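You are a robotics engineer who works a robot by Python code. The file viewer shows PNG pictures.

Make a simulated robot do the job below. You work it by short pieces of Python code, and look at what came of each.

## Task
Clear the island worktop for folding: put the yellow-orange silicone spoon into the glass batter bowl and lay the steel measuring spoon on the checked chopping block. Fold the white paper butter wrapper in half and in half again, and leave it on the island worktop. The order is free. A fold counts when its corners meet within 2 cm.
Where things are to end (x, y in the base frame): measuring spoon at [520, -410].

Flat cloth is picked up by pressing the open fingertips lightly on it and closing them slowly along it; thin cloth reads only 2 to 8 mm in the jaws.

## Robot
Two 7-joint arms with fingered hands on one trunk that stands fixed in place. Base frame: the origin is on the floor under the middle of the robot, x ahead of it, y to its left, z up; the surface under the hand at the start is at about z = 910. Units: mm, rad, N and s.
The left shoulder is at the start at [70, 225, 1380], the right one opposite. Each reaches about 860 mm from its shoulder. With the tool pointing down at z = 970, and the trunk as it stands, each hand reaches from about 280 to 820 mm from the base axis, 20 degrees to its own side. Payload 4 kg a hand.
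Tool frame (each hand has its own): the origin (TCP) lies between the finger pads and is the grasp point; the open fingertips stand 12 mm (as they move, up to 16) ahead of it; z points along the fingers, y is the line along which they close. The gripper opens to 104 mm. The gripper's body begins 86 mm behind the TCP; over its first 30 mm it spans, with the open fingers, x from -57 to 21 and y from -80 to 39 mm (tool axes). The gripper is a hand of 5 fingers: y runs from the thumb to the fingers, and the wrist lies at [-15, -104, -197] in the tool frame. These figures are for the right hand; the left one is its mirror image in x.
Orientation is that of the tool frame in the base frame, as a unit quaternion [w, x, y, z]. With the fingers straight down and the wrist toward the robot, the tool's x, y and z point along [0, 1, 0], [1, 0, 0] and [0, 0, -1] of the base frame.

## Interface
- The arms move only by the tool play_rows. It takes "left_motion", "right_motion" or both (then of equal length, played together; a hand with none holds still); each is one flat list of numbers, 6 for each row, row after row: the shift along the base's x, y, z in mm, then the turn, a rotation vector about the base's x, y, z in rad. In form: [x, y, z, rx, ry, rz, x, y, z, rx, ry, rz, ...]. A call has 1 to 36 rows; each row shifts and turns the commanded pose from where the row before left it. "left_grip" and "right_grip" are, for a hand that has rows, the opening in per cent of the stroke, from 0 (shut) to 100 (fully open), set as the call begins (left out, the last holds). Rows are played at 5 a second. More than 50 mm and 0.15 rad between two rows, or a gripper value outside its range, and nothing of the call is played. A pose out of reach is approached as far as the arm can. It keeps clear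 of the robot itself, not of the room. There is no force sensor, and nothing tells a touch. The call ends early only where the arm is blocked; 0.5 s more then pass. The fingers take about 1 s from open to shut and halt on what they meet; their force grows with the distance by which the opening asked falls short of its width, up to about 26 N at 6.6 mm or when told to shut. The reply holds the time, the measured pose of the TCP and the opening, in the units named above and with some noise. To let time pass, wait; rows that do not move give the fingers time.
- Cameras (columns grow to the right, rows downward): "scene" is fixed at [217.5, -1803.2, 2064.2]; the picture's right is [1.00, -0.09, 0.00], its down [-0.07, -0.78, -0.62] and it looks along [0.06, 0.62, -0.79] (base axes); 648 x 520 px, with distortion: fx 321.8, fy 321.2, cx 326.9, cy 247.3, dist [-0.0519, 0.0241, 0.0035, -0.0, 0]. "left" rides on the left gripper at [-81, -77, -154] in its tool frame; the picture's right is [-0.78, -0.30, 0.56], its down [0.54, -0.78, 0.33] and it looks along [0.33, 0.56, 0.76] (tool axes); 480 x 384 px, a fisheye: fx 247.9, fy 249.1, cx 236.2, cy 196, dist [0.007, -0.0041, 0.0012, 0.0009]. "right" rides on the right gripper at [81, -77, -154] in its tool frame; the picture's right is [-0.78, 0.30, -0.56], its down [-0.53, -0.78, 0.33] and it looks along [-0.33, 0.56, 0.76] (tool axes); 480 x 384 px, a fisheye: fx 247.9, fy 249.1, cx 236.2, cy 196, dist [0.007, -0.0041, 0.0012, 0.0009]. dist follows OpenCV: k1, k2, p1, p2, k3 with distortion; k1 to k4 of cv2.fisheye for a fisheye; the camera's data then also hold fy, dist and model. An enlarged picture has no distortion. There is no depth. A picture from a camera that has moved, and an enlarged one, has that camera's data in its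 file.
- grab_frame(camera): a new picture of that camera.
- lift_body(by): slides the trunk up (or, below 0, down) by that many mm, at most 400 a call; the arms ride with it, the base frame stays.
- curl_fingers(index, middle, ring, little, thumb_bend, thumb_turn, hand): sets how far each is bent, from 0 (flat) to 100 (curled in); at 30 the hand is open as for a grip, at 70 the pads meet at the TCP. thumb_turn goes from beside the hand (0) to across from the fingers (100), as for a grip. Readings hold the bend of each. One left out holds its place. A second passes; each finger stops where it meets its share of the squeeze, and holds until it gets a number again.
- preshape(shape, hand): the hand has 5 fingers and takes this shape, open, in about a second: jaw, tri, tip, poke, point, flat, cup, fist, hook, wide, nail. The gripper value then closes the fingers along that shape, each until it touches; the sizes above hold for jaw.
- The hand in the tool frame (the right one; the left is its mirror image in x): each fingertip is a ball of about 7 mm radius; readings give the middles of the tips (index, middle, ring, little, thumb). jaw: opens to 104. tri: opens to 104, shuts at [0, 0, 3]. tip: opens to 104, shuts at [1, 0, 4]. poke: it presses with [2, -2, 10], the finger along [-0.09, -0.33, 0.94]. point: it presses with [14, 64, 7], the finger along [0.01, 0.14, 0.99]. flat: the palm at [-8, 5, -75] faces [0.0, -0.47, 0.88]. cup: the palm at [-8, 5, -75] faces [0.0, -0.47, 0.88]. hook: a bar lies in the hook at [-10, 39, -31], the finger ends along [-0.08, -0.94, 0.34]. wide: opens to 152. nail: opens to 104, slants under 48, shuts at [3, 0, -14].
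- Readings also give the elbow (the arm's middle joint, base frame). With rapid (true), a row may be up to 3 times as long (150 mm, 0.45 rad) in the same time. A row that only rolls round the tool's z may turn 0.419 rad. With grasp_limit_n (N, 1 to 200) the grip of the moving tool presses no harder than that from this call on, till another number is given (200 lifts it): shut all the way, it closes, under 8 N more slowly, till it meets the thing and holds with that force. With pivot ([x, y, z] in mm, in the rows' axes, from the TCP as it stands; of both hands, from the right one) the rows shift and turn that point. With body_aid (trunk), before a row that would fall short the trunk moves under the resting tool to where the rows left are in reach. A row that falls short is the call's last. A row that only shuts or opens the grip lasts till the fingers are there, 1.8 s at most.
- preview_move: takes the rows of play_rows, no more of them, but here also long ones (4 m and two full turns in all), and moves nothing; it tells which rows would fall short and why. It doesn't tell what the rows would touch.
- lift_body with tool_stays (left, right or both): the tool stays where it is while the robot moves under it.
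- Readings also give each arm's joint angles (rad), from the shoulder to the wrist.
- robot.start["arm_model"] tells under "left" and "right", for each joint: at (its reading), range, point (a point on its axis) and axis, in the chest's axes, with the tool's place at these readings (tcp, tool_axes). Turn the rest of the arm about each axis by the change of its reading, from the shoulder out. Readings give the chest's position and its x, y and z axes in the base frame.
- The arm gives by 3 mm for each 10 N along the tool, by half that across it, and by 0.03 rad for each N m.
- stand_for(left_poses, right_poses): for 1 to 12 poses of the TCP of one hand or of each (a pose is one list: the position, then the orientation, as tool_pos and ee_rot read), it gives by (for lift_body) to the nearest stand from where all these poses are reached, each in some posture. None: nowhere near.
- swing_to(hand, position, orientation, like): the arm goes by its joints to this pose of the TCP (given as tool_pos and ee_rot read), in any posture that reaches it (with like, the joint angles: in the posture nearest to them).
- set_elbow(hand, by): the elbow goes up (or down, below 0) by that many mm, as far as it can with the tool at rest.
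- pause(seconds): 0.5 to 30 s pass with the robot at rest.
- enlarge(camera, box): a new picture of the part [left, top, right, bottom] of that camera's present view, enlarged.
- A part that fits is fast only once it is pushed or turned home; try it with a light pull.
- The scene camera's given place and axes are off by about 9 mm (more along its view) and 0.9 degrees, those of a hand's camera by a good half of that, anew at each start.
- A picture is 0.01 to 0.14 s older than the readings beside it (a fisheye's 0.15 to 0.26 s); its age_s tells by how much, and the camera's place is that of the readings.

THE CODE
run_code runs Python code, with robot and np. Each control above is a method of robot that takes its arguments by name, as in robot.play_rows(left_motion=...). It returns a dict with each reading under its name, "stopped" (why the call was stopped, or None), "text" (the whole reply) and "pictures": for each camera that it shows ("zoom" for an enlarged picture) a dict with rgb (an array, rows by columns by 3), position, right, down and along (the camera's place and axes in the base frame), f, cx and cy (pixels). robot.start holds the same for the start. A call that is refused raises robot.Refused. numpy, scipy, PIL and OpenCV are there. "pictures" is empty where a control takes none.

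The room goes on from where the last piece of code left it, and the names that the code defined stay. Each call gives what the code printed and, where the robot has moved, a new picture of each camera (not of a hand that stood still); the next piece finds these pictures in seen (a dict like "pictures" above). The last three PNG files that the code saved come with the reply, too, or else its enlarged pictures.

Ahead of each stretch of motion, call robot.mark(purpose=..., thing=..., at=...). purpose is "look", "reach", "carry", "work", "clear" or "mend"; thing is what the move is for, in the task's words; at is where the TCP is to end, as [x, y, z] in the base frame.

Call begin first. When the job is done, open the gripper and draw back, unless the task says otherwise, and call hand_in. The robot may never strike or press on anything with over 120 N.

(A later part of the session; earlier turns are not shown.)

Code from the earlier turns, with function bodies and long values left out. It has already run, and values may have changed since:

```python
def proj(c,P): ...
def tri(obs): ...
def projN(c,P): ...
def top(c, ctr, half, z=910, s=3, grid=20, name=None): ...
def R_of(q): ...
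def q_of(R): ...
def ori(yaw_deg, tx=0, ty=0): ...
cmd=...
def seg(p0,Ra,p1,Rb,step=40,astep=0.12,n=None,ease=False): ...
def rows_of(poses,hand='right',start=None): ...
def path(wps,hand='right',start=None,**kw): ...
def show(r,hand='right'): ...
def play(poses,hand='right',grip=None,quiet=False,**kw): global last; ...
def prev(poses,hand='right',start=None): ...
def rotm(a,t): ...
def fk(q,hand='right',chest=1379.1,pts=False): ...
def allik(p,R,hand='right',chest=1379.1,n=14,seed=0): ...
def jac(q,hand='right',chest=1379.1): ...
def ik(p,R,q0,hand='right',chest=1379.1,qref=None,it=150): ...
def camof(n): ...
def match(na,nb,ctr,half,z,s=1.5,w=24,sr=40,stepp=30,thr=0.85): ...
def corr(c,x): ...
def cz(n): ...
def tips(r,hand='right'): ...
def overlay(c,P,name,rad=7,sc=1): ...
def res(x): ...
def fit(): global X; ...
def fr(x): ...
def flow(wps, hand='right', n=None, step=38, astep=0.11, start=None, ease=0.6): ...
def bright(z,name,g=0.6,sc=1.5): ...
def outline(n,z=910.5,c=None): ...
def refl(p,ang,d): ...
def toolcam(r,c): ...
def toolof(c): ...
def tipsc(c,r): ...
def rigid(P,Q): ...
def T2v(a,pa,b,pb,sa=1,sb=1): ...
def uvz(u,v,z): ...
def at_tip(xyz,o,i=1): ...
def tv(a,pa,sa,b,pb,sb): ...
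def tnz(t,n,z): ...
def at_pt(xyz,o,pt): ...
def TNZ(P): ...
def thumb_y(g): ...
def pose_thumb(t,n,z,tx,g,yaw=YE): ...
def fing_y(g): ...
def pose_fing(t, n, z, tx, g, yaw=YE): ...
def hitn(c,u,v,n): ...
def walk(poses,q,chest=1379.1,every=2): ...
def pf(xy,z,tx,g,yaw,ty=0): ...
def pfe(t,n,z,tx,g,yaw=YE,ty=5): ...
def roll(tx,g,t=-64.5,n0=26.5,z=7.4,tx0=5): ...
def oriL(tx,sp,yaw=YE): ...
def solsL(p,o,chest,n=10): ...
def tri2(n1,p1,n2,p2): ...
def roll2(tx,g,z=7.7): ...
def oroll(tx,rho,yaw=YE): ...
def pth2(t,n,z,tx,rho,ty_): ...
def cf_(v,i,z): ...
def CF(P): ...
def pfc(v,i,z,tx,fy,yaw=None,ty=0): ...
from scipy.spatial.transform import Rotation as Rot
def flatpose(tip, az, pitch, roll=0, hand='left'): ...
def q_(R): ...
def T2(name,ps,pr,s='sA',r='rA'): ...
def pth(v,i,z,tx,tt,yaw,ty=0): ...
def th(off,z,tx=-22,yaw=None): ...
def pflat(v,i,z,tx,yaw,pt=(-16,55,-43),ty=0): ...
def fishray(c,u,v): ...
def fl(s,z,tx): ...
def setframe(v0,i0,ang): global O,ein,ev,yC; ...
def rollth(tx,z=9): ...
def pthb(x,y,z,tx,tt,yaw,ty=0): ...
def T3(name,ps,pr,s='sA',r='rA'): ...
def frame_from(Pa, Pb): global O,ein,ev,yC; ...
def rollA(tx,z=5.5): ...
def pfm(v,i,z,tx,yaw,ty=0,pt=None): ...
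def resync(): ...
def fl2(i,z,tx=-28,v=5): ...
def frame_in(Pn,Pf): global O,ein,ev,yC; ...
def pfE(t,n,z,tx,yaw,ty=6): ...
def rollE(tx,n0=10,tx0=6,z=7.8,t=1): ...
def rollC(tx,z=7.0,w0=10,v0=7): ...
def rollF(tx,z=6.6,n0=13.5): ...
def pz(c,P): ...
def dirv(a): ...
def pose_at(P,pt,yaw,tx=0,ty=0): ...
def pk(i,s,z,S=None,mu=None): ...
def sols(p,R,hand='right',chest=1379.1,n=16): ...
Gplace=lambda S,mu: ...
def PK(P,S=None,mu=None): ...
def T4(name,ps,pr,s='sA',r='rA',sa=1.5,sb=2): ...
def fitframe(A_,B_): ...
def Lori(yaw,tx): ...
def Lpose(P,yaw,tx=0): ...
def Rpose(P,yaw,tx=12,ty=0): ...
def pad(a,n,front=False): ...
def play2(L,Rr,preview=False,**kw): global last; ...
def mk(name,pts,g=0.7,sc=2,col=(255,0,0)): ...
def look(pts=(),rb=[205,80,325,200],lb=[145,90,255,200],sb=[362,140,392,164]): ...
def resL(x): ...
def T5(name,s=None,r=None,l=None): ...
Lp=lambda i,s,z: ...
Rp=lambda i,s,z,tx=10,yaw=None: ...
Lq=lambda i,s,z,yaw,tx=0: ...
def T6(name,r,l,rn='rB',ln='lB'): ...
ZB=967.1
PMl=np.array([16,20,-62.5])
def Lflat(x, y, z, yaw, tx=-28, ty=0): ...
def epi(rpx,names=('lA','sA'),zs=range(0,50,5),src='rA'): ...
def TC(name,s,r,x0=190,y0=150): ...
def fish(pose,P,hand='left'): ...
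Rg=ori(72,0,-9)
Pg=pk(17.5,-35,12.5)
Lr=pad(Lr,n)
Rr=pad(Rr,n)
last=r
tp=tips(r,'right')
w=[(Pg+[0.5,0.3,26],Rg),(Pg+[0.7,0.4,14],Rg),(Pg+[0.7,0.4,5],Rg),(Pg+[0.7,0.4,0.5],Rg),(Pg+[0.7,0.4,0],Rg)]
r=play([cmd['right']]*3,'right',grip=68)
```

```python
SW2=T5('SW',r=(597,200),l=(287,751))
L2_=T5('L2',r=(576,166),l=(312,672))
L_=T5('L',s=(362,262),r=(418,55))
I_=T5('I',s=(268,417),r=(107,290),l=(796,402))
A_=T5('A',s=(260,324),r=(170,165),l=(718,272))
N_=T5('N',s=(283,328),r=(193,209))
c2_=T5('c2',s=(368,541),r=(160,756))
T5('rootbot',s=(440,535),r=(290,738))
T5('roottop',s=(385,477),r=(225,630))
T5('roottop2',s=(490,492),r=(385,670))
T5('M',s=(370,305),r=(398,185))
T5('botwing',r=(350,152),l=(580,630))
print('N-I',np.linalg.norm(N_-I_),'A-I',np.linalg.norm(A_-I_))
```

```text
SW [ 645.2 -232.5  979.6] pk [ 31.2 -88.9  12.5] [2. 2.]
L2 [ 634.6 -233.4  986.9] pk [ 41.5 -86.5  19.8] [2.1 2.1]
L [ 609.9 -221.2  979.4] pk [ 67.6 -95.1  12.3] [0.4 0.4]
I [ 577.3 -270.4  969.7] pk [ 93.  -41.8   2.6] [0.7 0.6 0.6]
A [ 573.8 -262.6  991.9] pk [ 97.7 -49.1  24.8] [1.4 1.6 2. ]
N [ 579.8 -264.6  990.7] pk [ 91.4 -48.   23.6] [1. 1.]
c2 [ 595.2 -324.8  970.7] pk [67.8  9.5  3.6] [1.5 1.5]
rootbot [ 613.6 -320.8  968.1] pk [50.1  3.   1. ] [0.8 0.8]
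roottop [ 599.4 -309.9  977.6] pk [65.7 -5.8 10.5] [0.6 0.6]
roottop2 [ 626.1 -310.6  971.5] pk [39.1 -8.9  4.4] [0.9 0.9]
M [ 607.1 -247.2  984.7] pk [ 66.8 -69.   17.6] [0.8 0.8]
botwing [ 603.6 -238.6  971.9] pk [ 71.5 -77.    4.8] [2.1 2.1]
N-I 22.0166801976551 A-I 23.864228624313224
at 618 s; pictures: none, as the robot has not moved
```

```python
old=np.array([(79.6,-45),(44.3,-85.7),(70.5,11.2),(7.9,-73.5),(82,-54)]); new=np.array([(577.3,-270.4),(609.9,-221.2),(595.2,-324.8),(645.2,-232.5),(573.8,-262.6)])
def procr(old,new):
    best=None
    for mu in np.arange(-180,360,0.25):
        B=np.array([dirv(mu)[:2],dirv(mu+90)[:2]]); d=new-old@B; e=np.abs(d-d.mean(0)).sum()
        if best is None or e<best[0]-1e-9: best=(e,mu,d.mean(0),d-d.mean(0))
    return best
e,mu,S,res=procr(old,new); print(mu%360,S,np.round(res,1))
SP=np.array([S[0],S[1],ZB]); MU=mu%360
Rg=ori(MU-96.5,0,-9); Pg=pk(37,-37.5,11.8)
for t in [(8.5,59,3),(-8.5,59,3.5),(0,-60,2.4)]: print(np.round(PK(Pg+Rg.apply(t)),1))
print([np.round(PK(t),1).tolist() for t in tips(last,'right')])
p0,Ra=cmd['right']
Wp=[(p0+[0,0,1.5],Ra),(p0+[0,0,3],Ra)]+flow([(pk(12,-35,17),Rg*Rot.from_euler('z',4,degrees=True)),(pk(28,-37.5,15),Rg),(Pg,Rg)],'right',n=7,start=(p0+[0,0,3],Ra))
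for p,R in Wp: print([np.round(PK(p+R.apply(t))).tolist() for t in [(8.5,59,3),(-8.5,59,3.5),(0,-60,2.4)]])
r=prev(Wp)
```

```text
188.0 [ 663.46 -303.31] [[-1.1 -0.6]
 [ 2.2  3.4]
 [-0.  -0.6]
 [-0.2 -0.9]
 [-0.9 -1.4]]
[ 38.2 -97.    7.5]
[ 21.4 -95.1   9.7]
[43.4 22.2  9.4]
[[-2.2, -59.2, 10.6], [-17.4, -50.1, 11.7], [-3.1, -6.6, 77.0], [-11.1, -2.0, 85.2], [25.5, 14.7, 10.7]]
[[-9.0, -74.0, 10.0], [-25.0, -67.0, 12.0], [35.0, 37.0, 12.0]]
[[-9.0, -74.0, 11.0], [-25.0, -67.0, 13.0], [35.0, 37.0, 13.0]]
[[-8.0, -78.0, 12.0], [-23.0, -71.0, 14.0], [33.0, 34.0, 14.0]]
[[-5.0, -84.0, 12.0], [-21.0, -78.0, 15.0], [30.0, 30.0, 14.0]]
[[-1.0, -89.0, 13.0], [-17.0, -84.0, 15.0], [26.0, 27.0, 14.0]]
[[4.0, -93.0, 13.0], [-12.0, -89.0, 15.0], [24.0, 25.0, 14.0]]
[[11.0, -95.0, 13.0], [-6.0, -92.0, 15.0], [23.0, 24.0, 14.0]]
[[27.0, -97.0, 11.0], [11.0, -95.0, 13.0], [33.0, 22.0, 13.0]]
[[38.0, -97.0, 8.0], [21.0, -95.0, 10.0], [43.0, 22.0, 9.0]]
every row is in reach
right fingertips at the last pose, as now bent (base frame): [[612.0, -231.0, 975.0], [629.0, -232.0, 977.0], [636.0, -277.0, 1042.0], [646.0, -278.0, 1050.0], [622.0, -309.0, 976.0]]
at 618 s; pictures: scene
```

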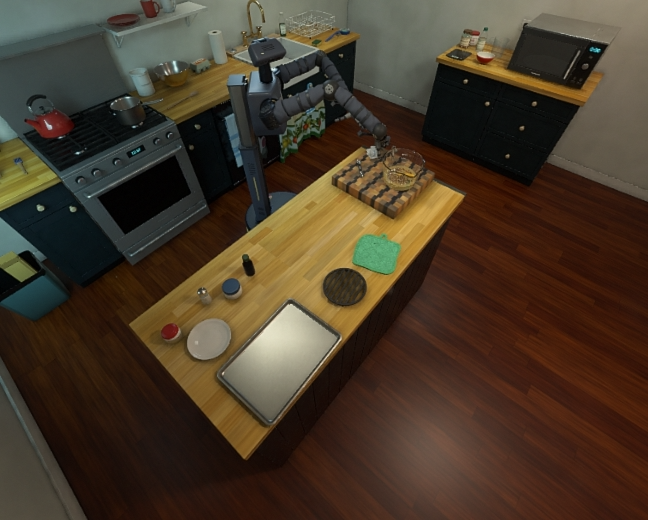

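```python
Pg=pk(36,-38.5,12)
robot.mark(purpose='mend',thing='white paper butter wrapper',at=[float(v) for v in Pg])
Wp=[(p0+[0,0,1.5],Ra),(p0+[0,0,3],Ra)]+flow([(pk(12,-37,17),Rg*Rot.from_euler('z',4,degrees=True)),(pk(27,-39,15),Rg),(Pg,Rg)],'right',n=7,start=(p0+[0,0,3],Ra))
r=play(Wp,'right',grip=100)
print([np.round(PK(t),1).tolist() for t in tips(r,'right')])
look([],rb=[155,130,305,310],lb=[200,80,280,150],sb=[368,146,384,158])
```

```text
t 620.6 stopped None pos [ 620.6 -269.8  980.4] err [-1.85  0.39  1.3 ] rot err(deg) [ 0.23 -0.17  0.01] w 103.0
 bend [31.0, 30.0, 95.0, 96.0, 30.0, 97.0] joints [2.023, -0.028, 2.555, 1.157, -1.904, -1.395, -2.482] elbow [374.5, -231.1, 1320.6] chest [0.5, 0.8, 1189.6]
 tips [[612.1, -213.2, 976.2], [628.7, -209.2, 978.8], [636.7, -276.2, 1040.4], [646.7, -277.4, 1046.6], [622.3, -328.9, 978.4]]
[[38.3, -96.4, 9.1], [21.3, -98.1, 11.7], [22.7, -30.6, 73.3], [13.0, -28.0, 79.5], [44.3, 19.6, 11.3]]
sA (520, 648, 3) 4795.6 -413.3 1695.6
rA (480, 480, 3) 605.1 257.9 170.2
lA (480, 480, 3) 1366.2 216.7 714.1
at 621 s; pictures: scene, right, sA.png, rA.png, lA.png
```

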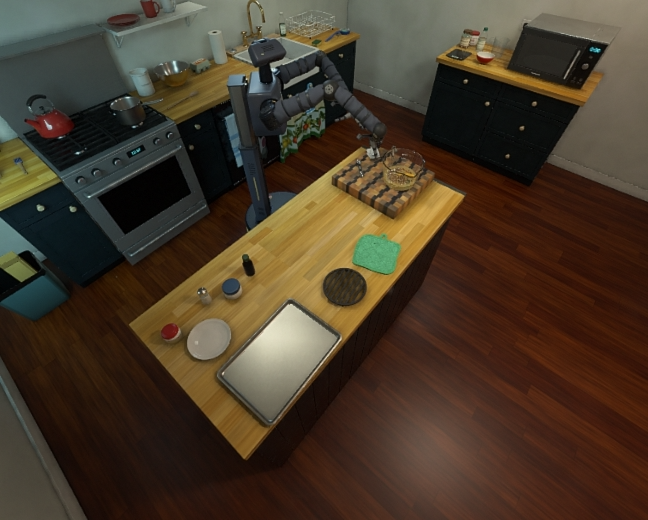

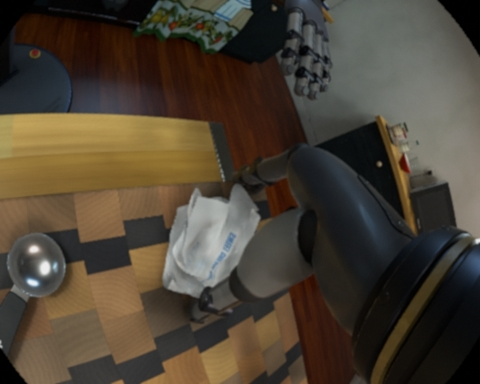

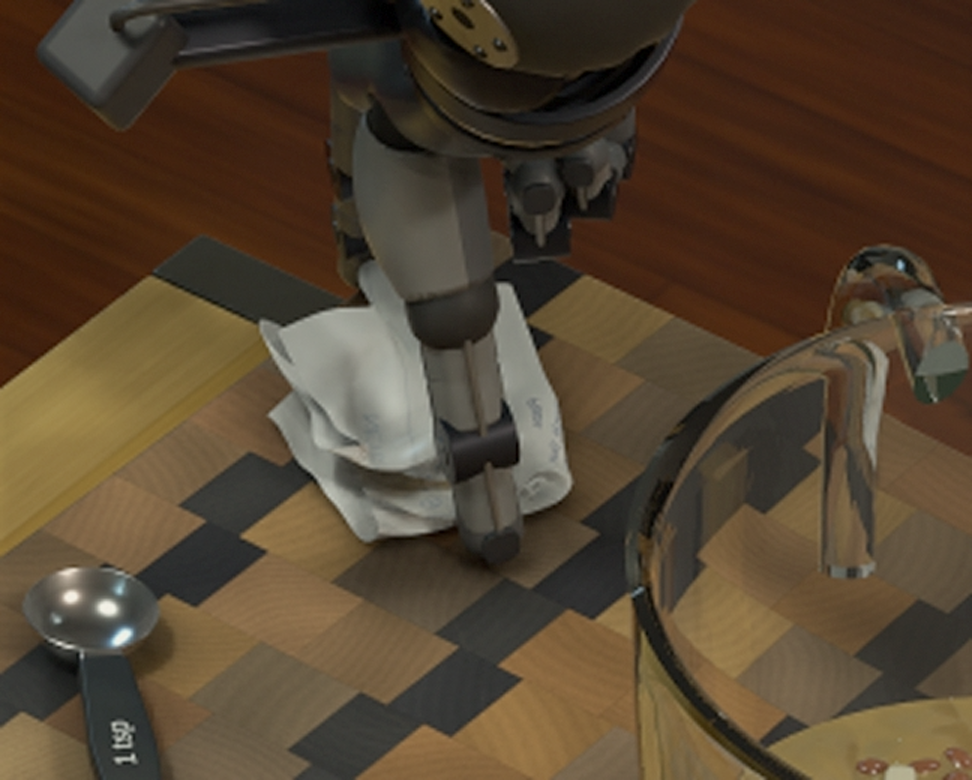

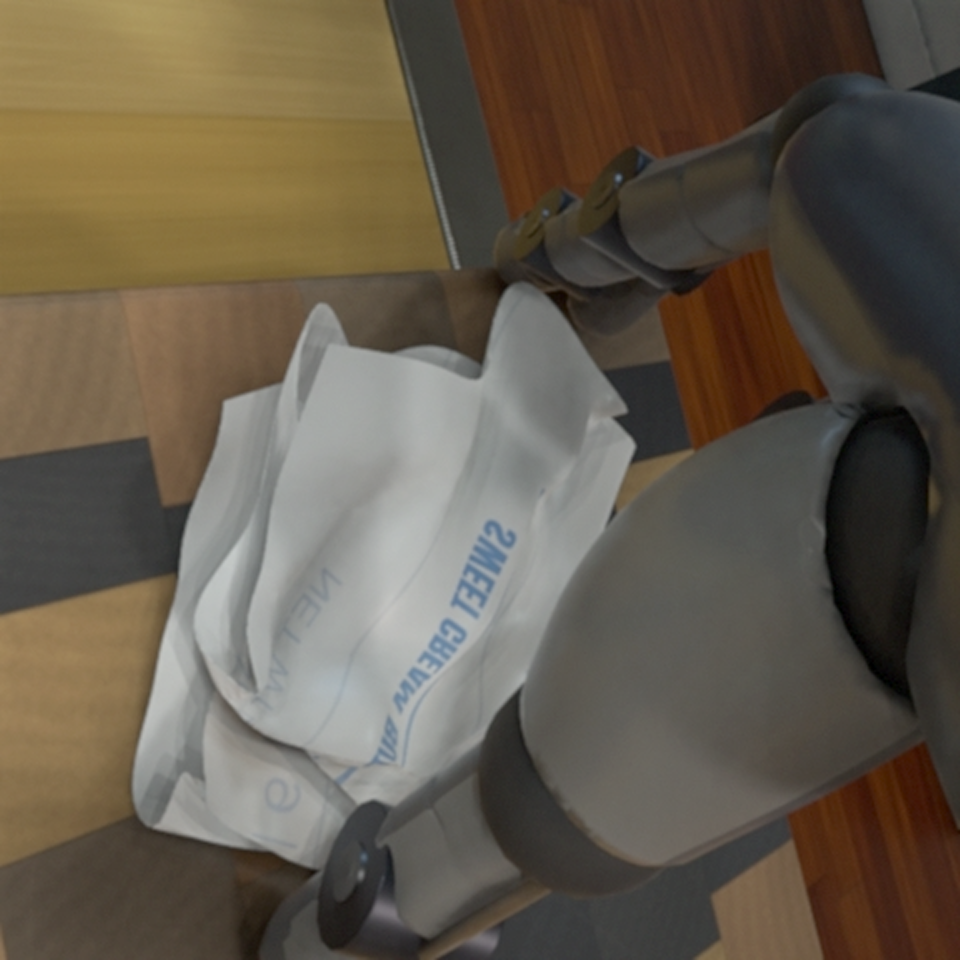

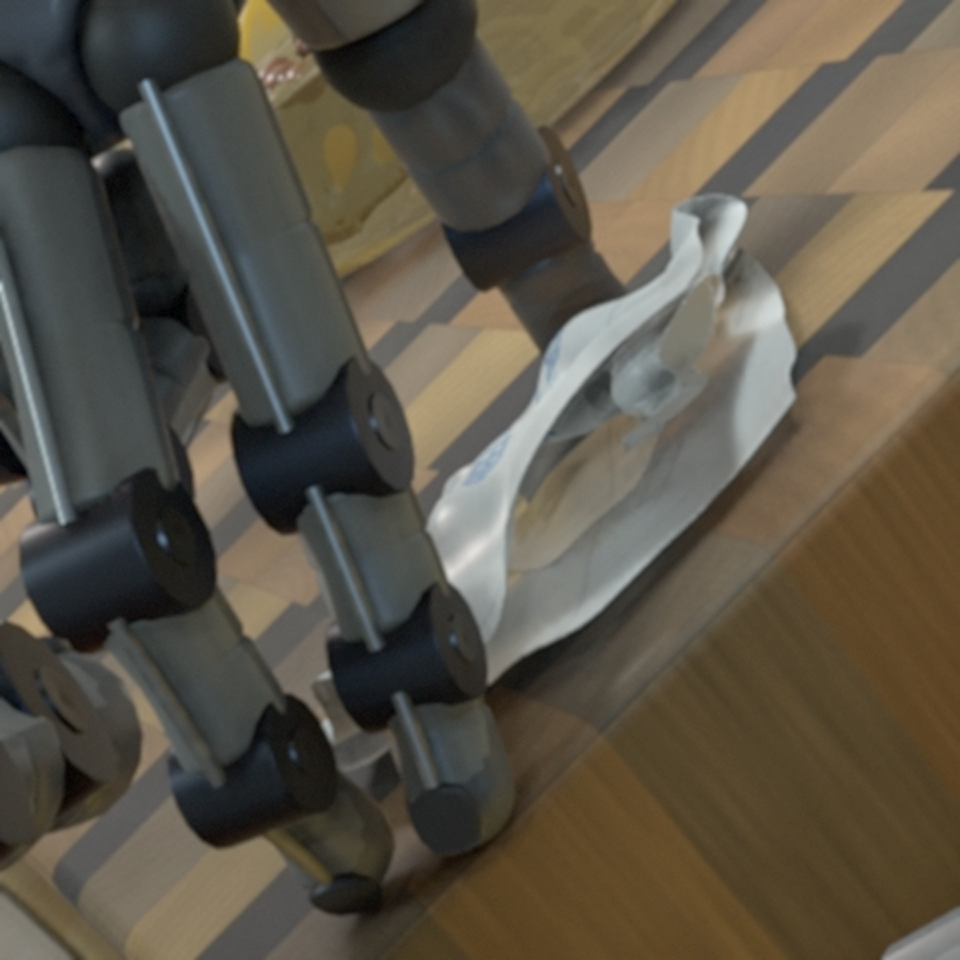

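```python
Rg=ori(MU-96.5,-1.5,-8); Pg=pk(34.5,-38.5,10.2)
r=play([(Pg,Rg)]*2,'right',quiet=True)
print([np.round(PK(t),1).tolist() for t in tips(r,'right')])
r=play([cmd['right']]*4,'right',grip=79,grasp_limit_n=2)
print([np.round(PK(t),1).tolist() for t in tips(r,'right')])
look([],rb=[155,130,305,310],lb=[200,80,280,150],sb=[368,146,384,158])
```

```text
[[38.3, -99.0, 11.4], [19.8, -97.3, 11.6], [19.6, -29.3, 72.1], [9.8, -26.6, 78.1], [42.6, 20.6, 9.6]]
t 622.4 stopped None pos [ 622.7 -271.   981. ] err [-1.24 -1.02  3.7 ] rot err(deg) [-0.34  0.29 -0.04] w 82.9
 bend [37.0, 38.0, 97.0, 98.0, 38.0, 98.0] joints [2.0, -0.012, 2.555, 1.108, -1.913, -1.428, -2.443] elbow [377.0, -233.9, 1311.6] chest [-1.5, 0.7, 1191.2]
 tips [[612.2, -222.2, 977.4], [630.8, -222.5, 978.7], [640.5, -278.0, 1040.8], [650.4, -280.1, 1049.3], [626.0, -322.8, 978.1]]
[[39.5, -87.5, 10.3], [21.1, -84.5, 11.6], [19.2, -28.3, 73.7], [9.7, -24.8, 82.2], [39.8, 14.1, 11.0]]
sA (520, 648, 3) 4795.6 -413.3 1695.6
rA (480, 480, 3) 605.1 257.9 170.2
lA (480, 480, 3) 1366.2 216.7 714.1
at 622 s; pictures: scene, right, sA.png, rA.png, lA.png
```

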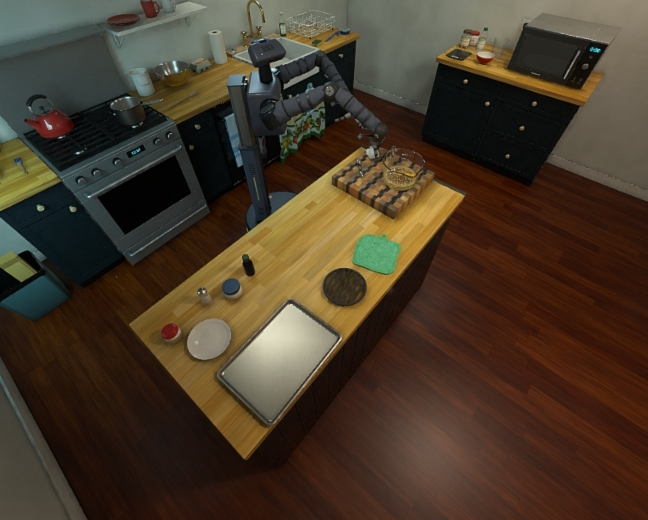

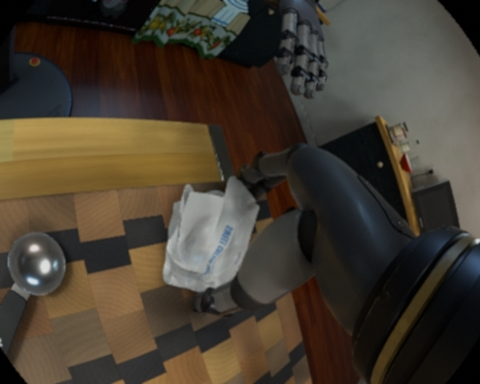

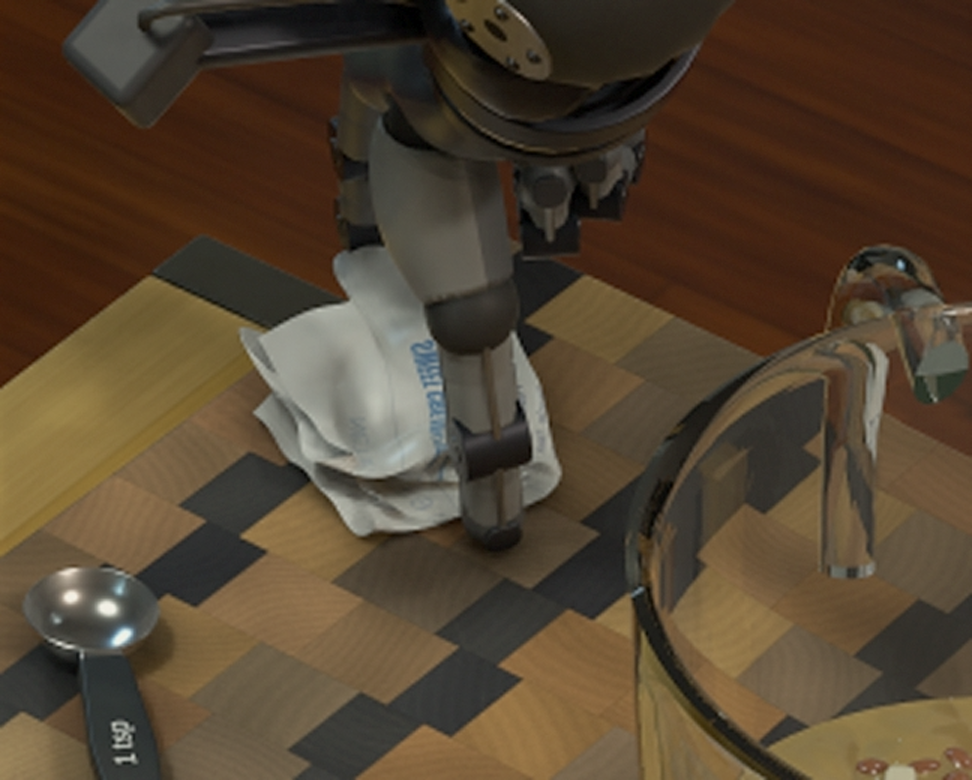

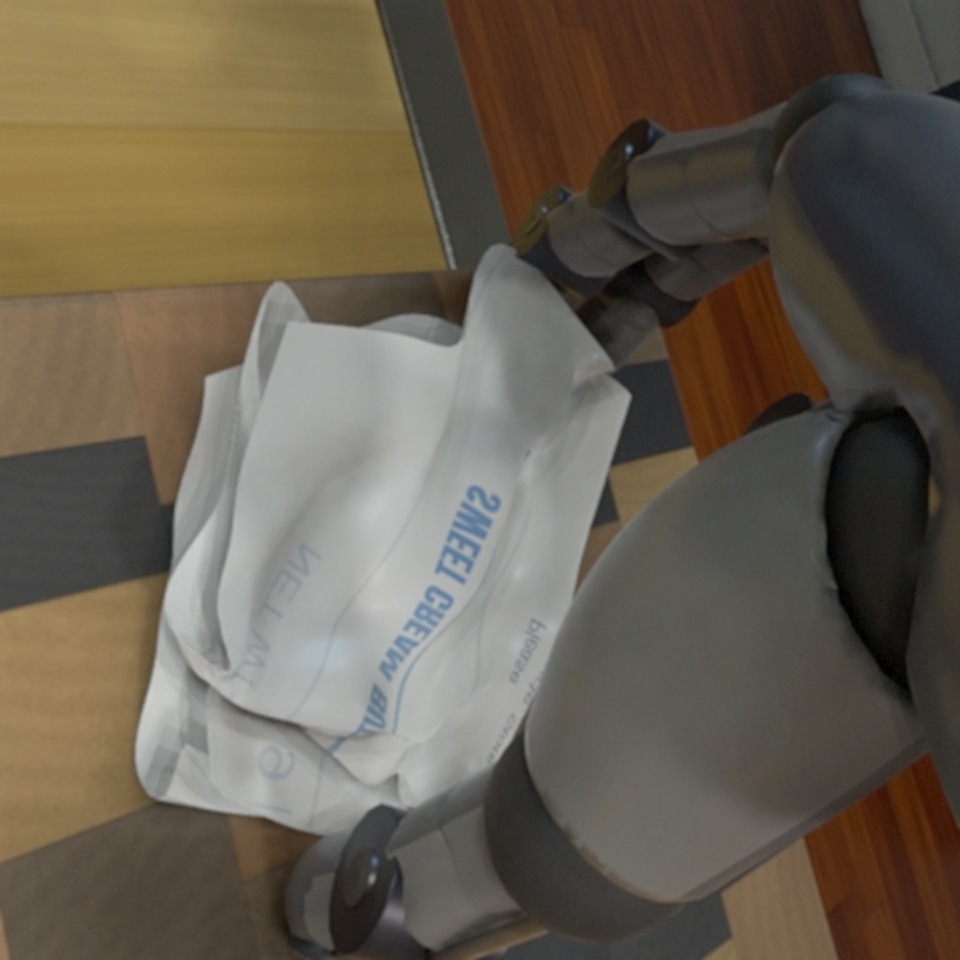

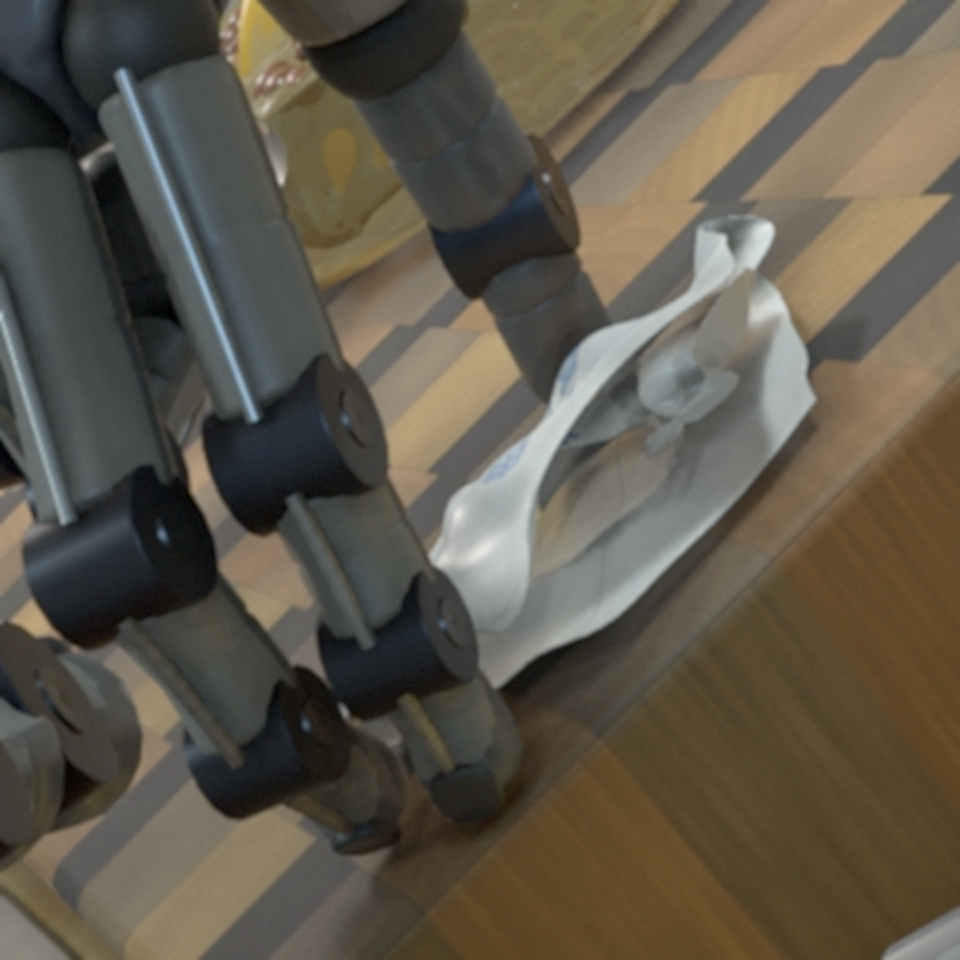

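```python
Pg2=Pg+[0,0,2.3]
r=play([(Pg2,Rg)]*4,'right',grip=71)
print([np.round(PK(t),1).tolist() for t in tips(r,'right')])
look([],rb=[155,130,305,310],lb=[200,80,280,150],sb=[368,146,384,158])
```

```text
t 623.3 stopped None pos [ 621.3 -269.9  981.4] err [-2.64  0.08  1.8 ] rot err(deg) [-0.46  0.29 -0.04] w 81.6
 bend [40.0, 39.0, 97.0, 98.0, 38.0, 99.0] joints [2.002, -0.012, 2.553, 1.107, -1.913, -1.429, -2.44] elbow [377.0, -233.9, 1311.6] chest [-1.1, 0.6, 1191.2]
 tips [[612.5, -224.2, 977.3], [629.4, -221.4, 979.0], [639.1, -276.7, 1041.2], [648.6, -277.4, 1050.8], [622.7, -320.4, 977.6]]
[[39.4, -85.4, 10.2], [22.3, -85.8, 11.9], [20.4, -29.7, 74.1], [11.1, -27.7, 83.7], [42.8, 11.3, 10.5]]
sA (520, 648, 3) 4795.6 -413.3 1695.6
rA (480, 480, 3) 605.1 257.9 170.2
lA (480, 480, 3) 1366.2 216.7 714.1
at 624 s; pictures: scene, sA.png, rA.png, lA.png
```

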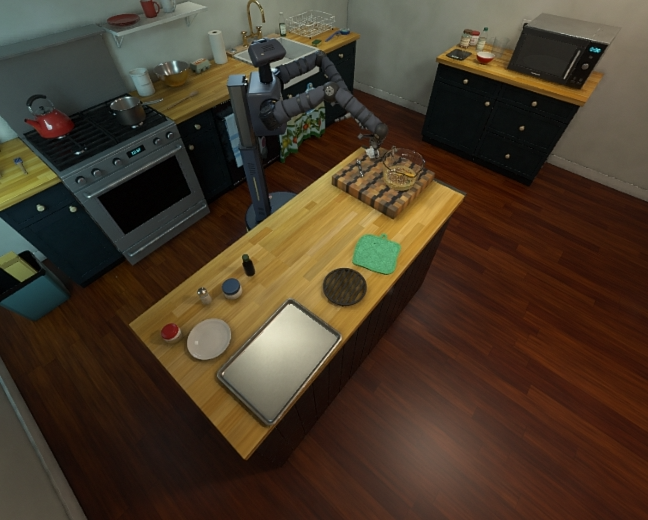

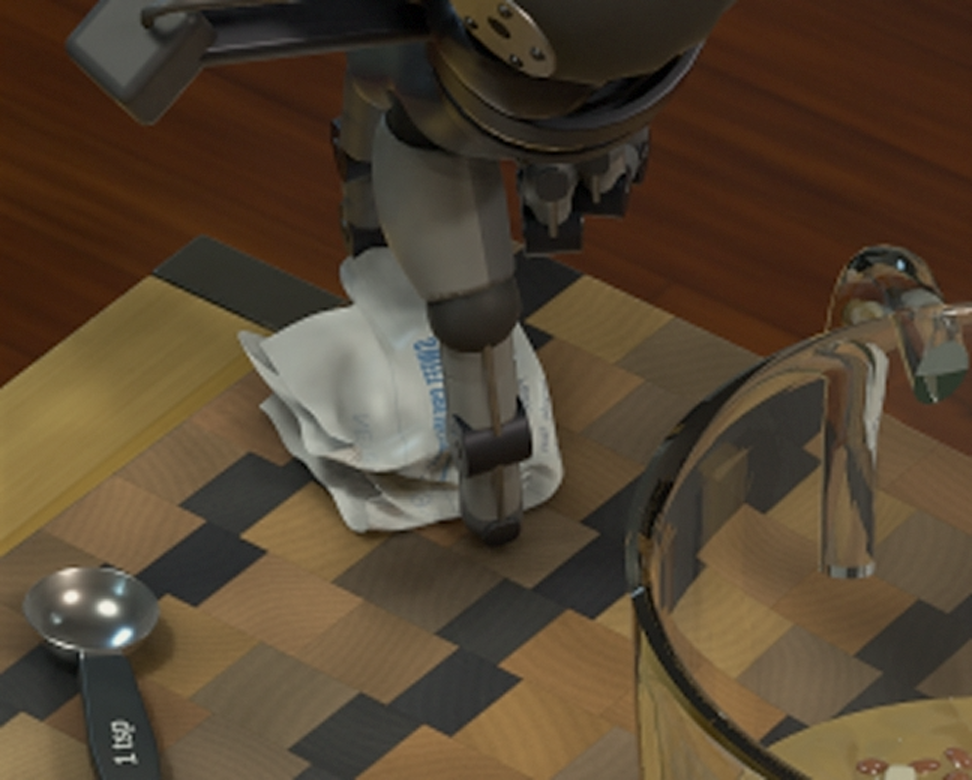

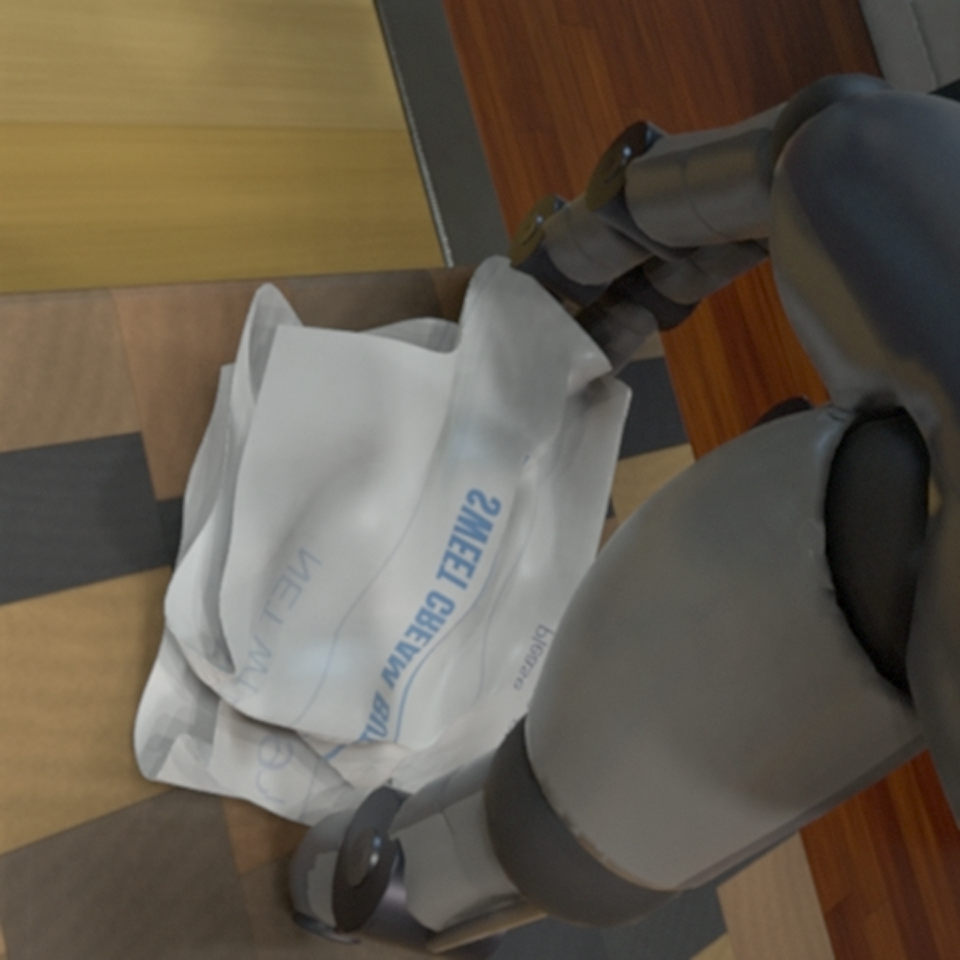

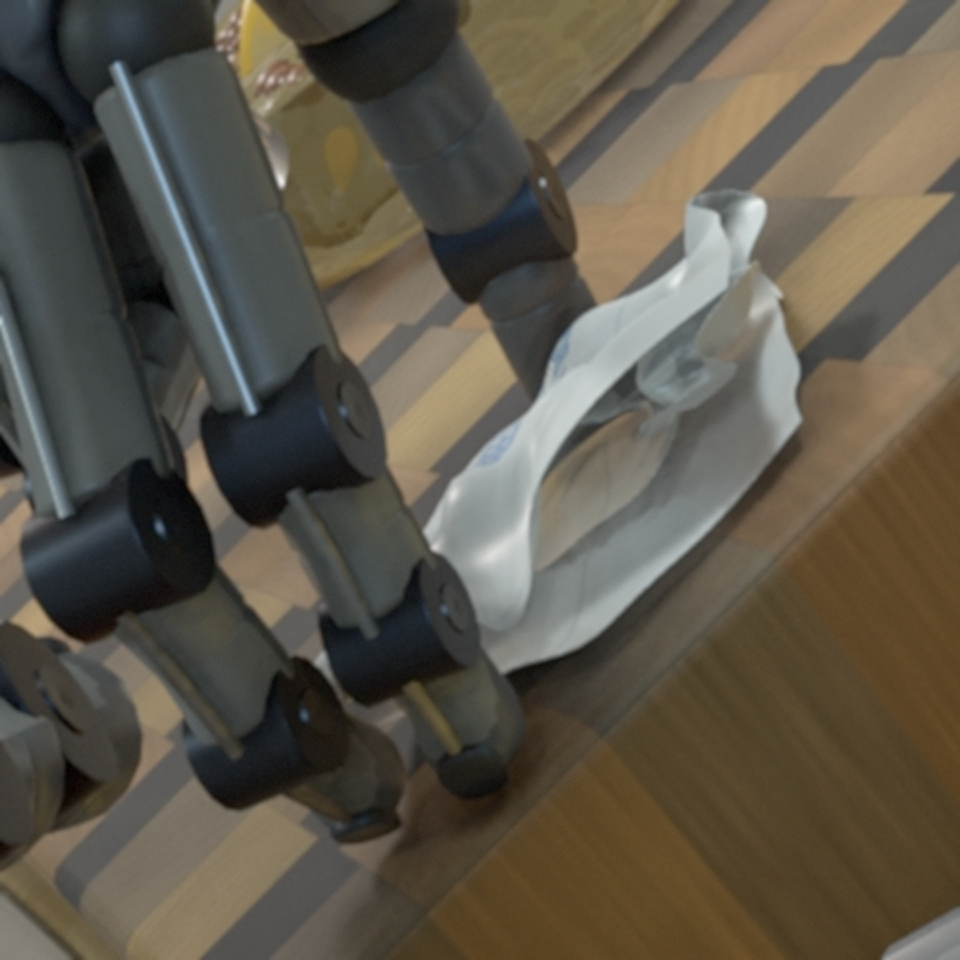

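```python
robot.mark(purpose='carry',thing='white paper butter wrapper',at=[270.,-630.,923.])
w=[(Pg2+[0,0,2],Rg),(Pg2+[0,-1,5],Rg),(Pg2+[1,-4,10],Rg),(Pg2+[2,-10,16],Rg),(Pg2+[2,-18,22],Rg)]
r=play(w,'right')
print([np.round(PK(t),1).tolist() for t in tips(r,'right')])
look([],rb=[155,130,305,310],lb=[200,70,280,140],sb=[368,146,384,158])
```

```text
t 625.0 stopped None pos [ 625.4 -288.2 1002.2] err [-0.54 -0.22  0.6 ] rot err(deg) [-0.12  0.06  0.09] w 77.0
 bend [41.0, 41.0, 96.0, 97.0, 40.0, 99.0] joints [1.981, -0.019, 2.431, 1.056, -1.838, -1.538, -2.435] elbow [378.5, -232.5, 1307.8] chest [0.4, 0.0, 1191.8]
 tips [[615.6, -244.3, 998.2], [633.8, -242.7, 1000.2], [642.2, -296.6, 1061.7], [652.6, -297.0, 1069.9], [627.3, -332.7, 998.1]]
[[39.2, -65.0, 31.1], [21.0, -64.2, 33.1], [20.2, -9.6, 94.6], [9.8, -7.8, 102.8], [39.9, 24.0, 31.0]]
sA (520, 648, 3) 4795.6 -413.3 1695.6
rA (480, 480, 3) 605.1 257.9 170.2
lA (480, 480, 3) 1348.2 216.6 771.0
at 625 s; pictures: scene, right, sA.png, rA.png, lA.png
```

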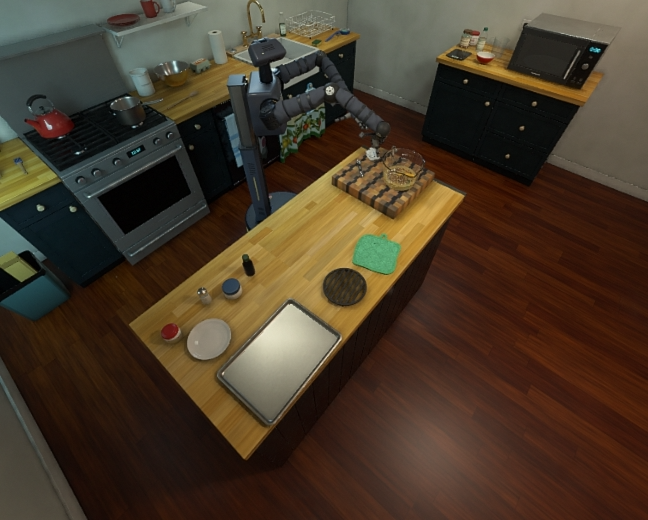

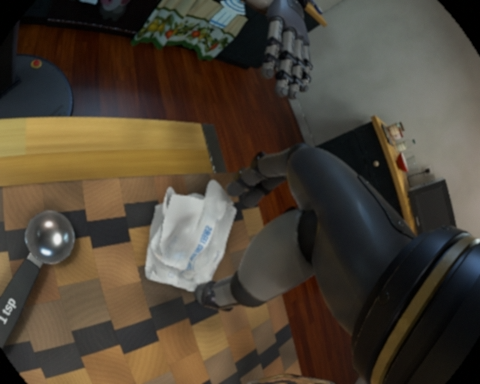

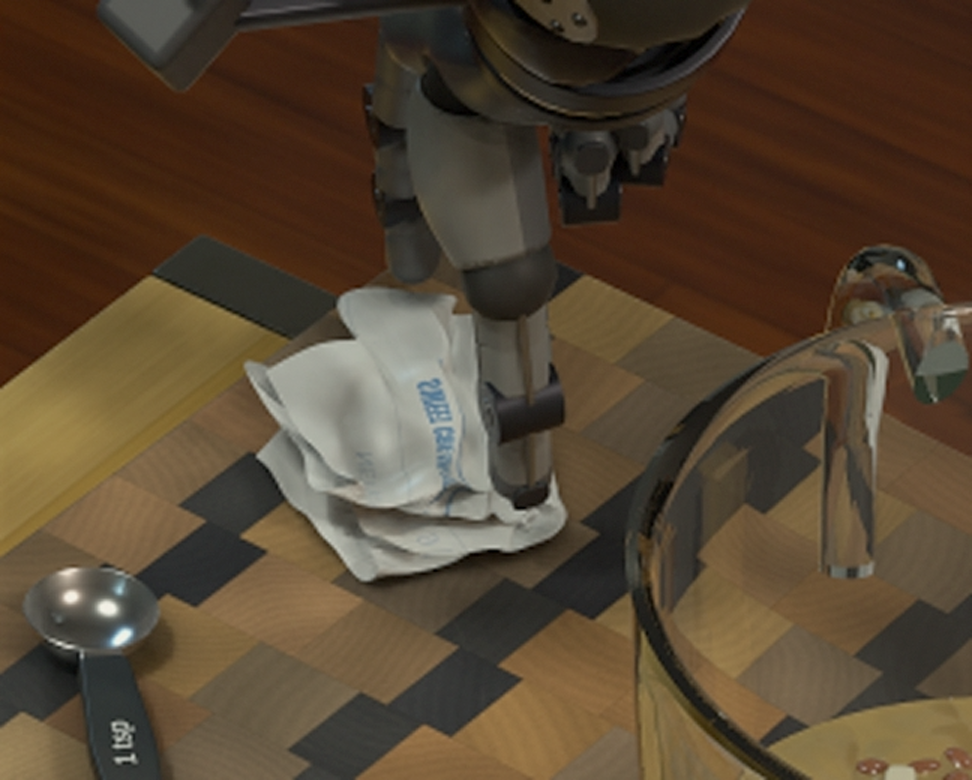

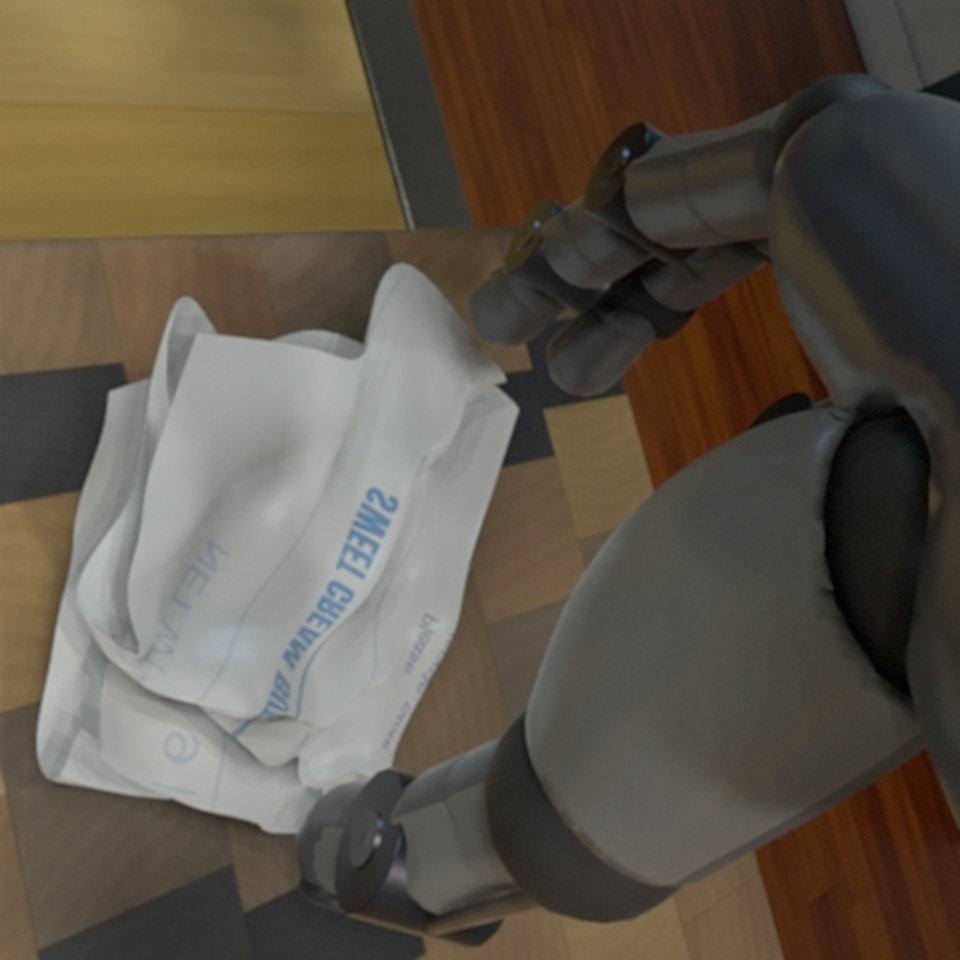

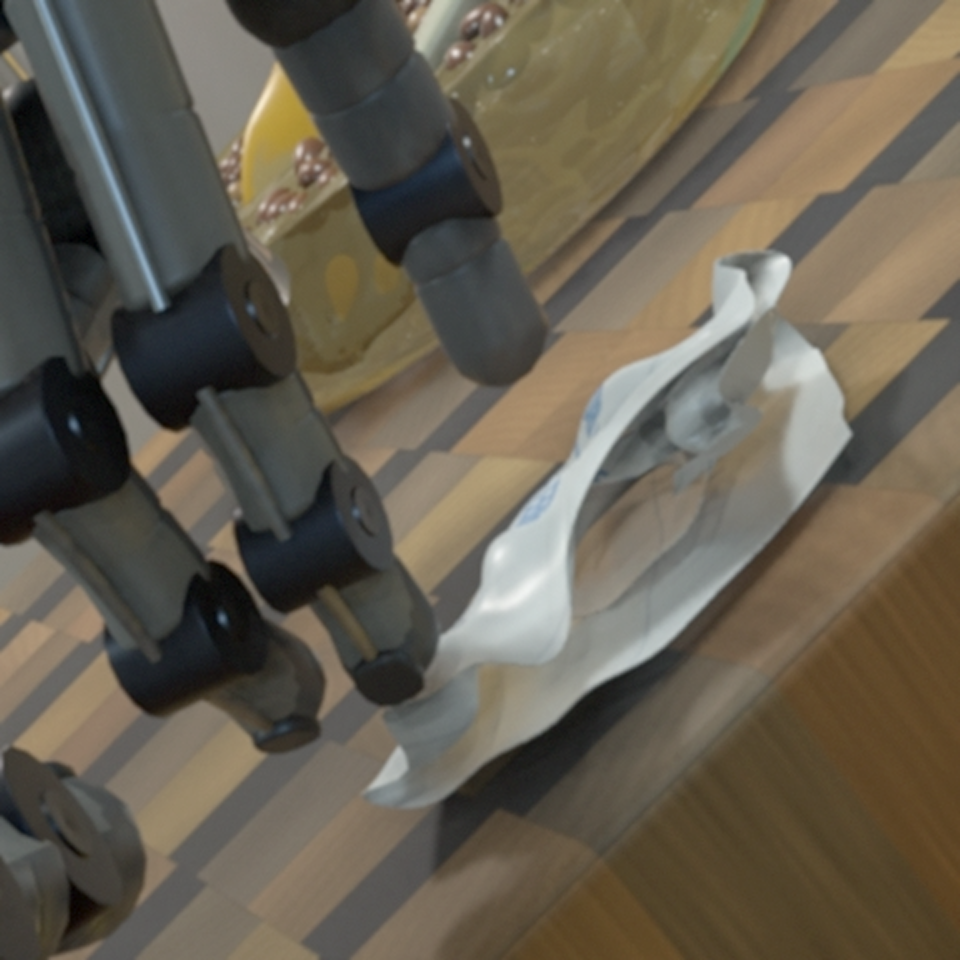

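```python
SW2=T5('SW',r=(518,408),l=(363,794))
L_=T5('L',s=(341,298),r=(398,264))
I_=T5('I',s=(257,455),r=(108,393),l=(852,433))
A_=T5('A',s=(247,364),r=(185,297),l=(770,312))
N_=T5('N',s=(269,369),r=(198,335))
c2_=T5('c2',s=(366,581),r=(50,780))
RC=T5('rootbot',s=(510,553),r=(280,833))
print('N-I',np.linalg.norm(N_-I_),'A-I',np.linalg.norm(A_-I_))
e,mu,S,res=procr(old,np.array([I_[:2],L_[:2],c2_[:2],SW2[:2],A_[:2]])); print(mu%360,S,np.round(res,1))
SP=np.array([S[0],S[1],ZB]); MU=mu%360
for nm,P in [('I',I_),('N',N_),('A',A_),('L',L_),('SW',SW2),('c2',c2_)]: print(nm,np.round(PK(P),1),'tn',np.round(TNZ(P)[:2],1))
```

```text
SW [ 636.2 -245.4  979.9] pk [ 19.  -61.1  12.8] [1.3 1.3]
L [ 601.8 -236.1  979.2] pk [ 51.7 -75.2  12.1] [0.3 0.3]
I [ 571.3 -287.9  971.2] pk [ 89.1 -28.1   4.1] [0.9 0.8 0.9]
A [ 568.1 -279.5  992.9] pk [ 91.1 -36.8  25.8] [1.3 1.4 1.2]
N [ 574.3 -280.   990.1] pk [ 85.1 -35.5  23. ] [0.4 0.4]
c2 [ 592.3 -339.3  969.5] pk [75.5 25.7  2.4] [1.5 1.5]
rootbot [ 629.6 -331.   969.5] pk [37.4 22.7  2.4] [1.4 1.4]
N-I 20.651959075706653 A-I 23.432339669437734
191.25 [ 659.32 -314.99] [[-1.2 -1.5]
 [ 2.6  3.5]
 [-0.1  0.4]
 [-1.1 -1. ]
 [-0.3 -1.5]]
I [ 81.1 -43.8   4.1] tn [477.9 116.4]
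N [ 76.6 -50.9  23. ] tn [485.5 112.9]
A [ 82.6 -52.6  25.8] tn [481.5 108.2]
L [ 41.1 -88.6  12.1] tn [536.  101.1]
SW [  9.1 -72.8  12.8] tn [553.9 132. ]
c2 [70.5 10.7  2.4] tn [456.6 167.7]
at 625 s; pictures: none, as the robot has not moved
```

```python
PPl=np.array([-2,8,-69.])
def Lpalm(P,z,yaw,tx=-29):
    R=ori(yaw,tx,0); p=np.array([P[0],P[1],0.])-R.apply(PPl); p[2]=ZB+z-R.apply(PMl)[2]; return (p,R)
Cc=pk(78,-48,0)
Rr=flow([(np.array([612,-300,1040]),ori(85,0,-7)),(np.array([550,-350,1075]),ori(45,2,-3)),(np.array([485,-385,1075]),ori(0,5,0))],'right',step=34,astep=0.125)
Lw=flow([Lflat(590,-220,66,-70,-26),Lflat(598,-320,54,-73,-28),Lpalm(Cc+[5,0,0],44,-74),Lpalm(Cc+[2,0,0],26,-74),Lpalm(Cc,13,-74)],'left',step=28)
Lw=[cmd['left']]*7+Lw+[Lpalm(Cc,9,-74),Lpalm(Cc,6,-74),Lpalm(Cc,4.5,-74)]
Rr=pad(Rr,len(Lw)); print(len(Lw))
r=play2(Lw,Rr,preview=True)
FT=np.array(last['left_fingertips'])
for (pl,Rl),(pr,R_) in zip(Lw,Rr):
    tl=pl+Rl.apply(FT); tr=pr+R_.apply([(8.5,45,3),(-8.5,45,3.5),(0,-45,2.4),(0,60,-40),(81,-77,-154)])
    print(np.round(np.linalg.norm(tl[:,None]-tr[None],axis=2).min()),np.round(tl[0]-[0,0,ZB]),np.round(tl[2]-[0,0,ZB]),np.round(tl[4]-[0,0,ZB]),np.round(tr[0]-[0,0,ZB]))
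```

```text
24
every row is in reach
left fingertips at the last pose, as now bent (base frame): [[590.0, -380.0, 977.0], [615.0, -385.0, 976.0], [634.0, -370.0, 977.0], [647.0, -339.0, 978.0], [458.0, -268.0, 964.0]]
right fingertips at the last pose, as now bent (base frame): [[528.0, -376.0, 1068.0], [529.0, -394.0, 1067.0], [482.0, -410.0, 1132.0], [482.0, -421.0, 1138.0], [439.0, -385.0, 1076.0]]
110.0 [ 576. -124.   68.] [ 617. -108.   69.] [430. -32.  73.] [ 614. -247.   46.]
119.0 [ 576. -124.   68.] [ 617. -108.   69.] [430. -32.  73.] [ 610. -252.   63.]
127.0 [ 576. -124.   68.] [ 617. -108.   69.] [430. -32.  73.] [ 606. -257.   73.]
138.0 [ 576. -124.   68.] [ 617. -108.   69.] [430. -32.  73.] [ 602. -265.   81.]
149.0 [ 576. -124.   68.] [ 617. -108.   69.] [430. -32.  73.] [ 597. -273.   89.]
160.0 [ 576. -124.   68.] [ 617. -108.   69.] [430. -32.  73.] [ 592. -283.   95.]
171.0 [ 576. -124.   68.] [ 617. -108.   69.] [430. -32.  73.] [ 586. -294.  100.]
173.0 [ 578. -135.   68.] [ 619. -119.   69.] [433. -41.  72.] [ 580. -304.  102.]
169.0 [ 581. -150.   68.] [ 622. -134.   68.] [437. -54.  70.] [ 574. -315.  103.]
161.0 [ 584. -168.   67.] [ 626. -153.   68.] [441. -71.  68.] [ 568. -325.  103.]
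152.0 [ 587. -190.   67.] [ 629. -175.   67.] [446. -90.  64.] [ 562. -335.  102.]
140.0 [ 590. -214.   66.] [ 632. -200.   66.] [ 451. -112.   61.] [ 555. -345.  102.]
128.0 [ 593. -239.   64.] [ 636. -226.   64.] [ 455. -136.   58.] [ 549. -353.  102.]
116.0 [ 596. -266.   62.] [ 639. -254.   62.] [ 460. -160.   54.] [ 543. -361.  102.]
105.0 [ 598. -293.   59.] [ 641. -281.   60.] [ 464. -185.   50.] [ 538. -368.  101.]
96.0 [ 599. -319.   56.] [ 642. -308.   57.] [ 465. -210.   46.] [ 533. -373.  101.]
87.0 [ 598. -349.   54.] [ 641. -338.   55.] [ 465. -239.   43.] [ 530. -376.  101.]
84.0 [ 597. -374.   51.] [ 640. -364.   52.] [ 465. -263.   39.] [ 530. -376.  101.]
87.0 [ 596. -380.   45.] [ 639. -370.   46.] [ 464. -269.   32.] [ 530. -376.  101.]
97.0 [ 593. -380.   28.] [ 636. -370.   28.] [ 461. -269.   15.] [ 530. -376.  101.]
104.0 [ 591. -380.   17.] [ 634. -370.   17.] [ 460. -269.    4.] [ 530. -376.  101.]
108.0 [ 591. -380.   13.] [ 634. -370.   13.] [ 460. -269.   -0.] [ 530. -376.  101.]
110.0 [ 591. -380.   10.] [ 634. -370.   10.] [ 460. -269.   -3.] [ 530. -376.  101.]
111.0 [ 591. -380.    8.] [ 634. -370.    9.] [ 460. -269.   -5.] [ 530. -376.  101.]
at 625 s; pictures: scene
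```

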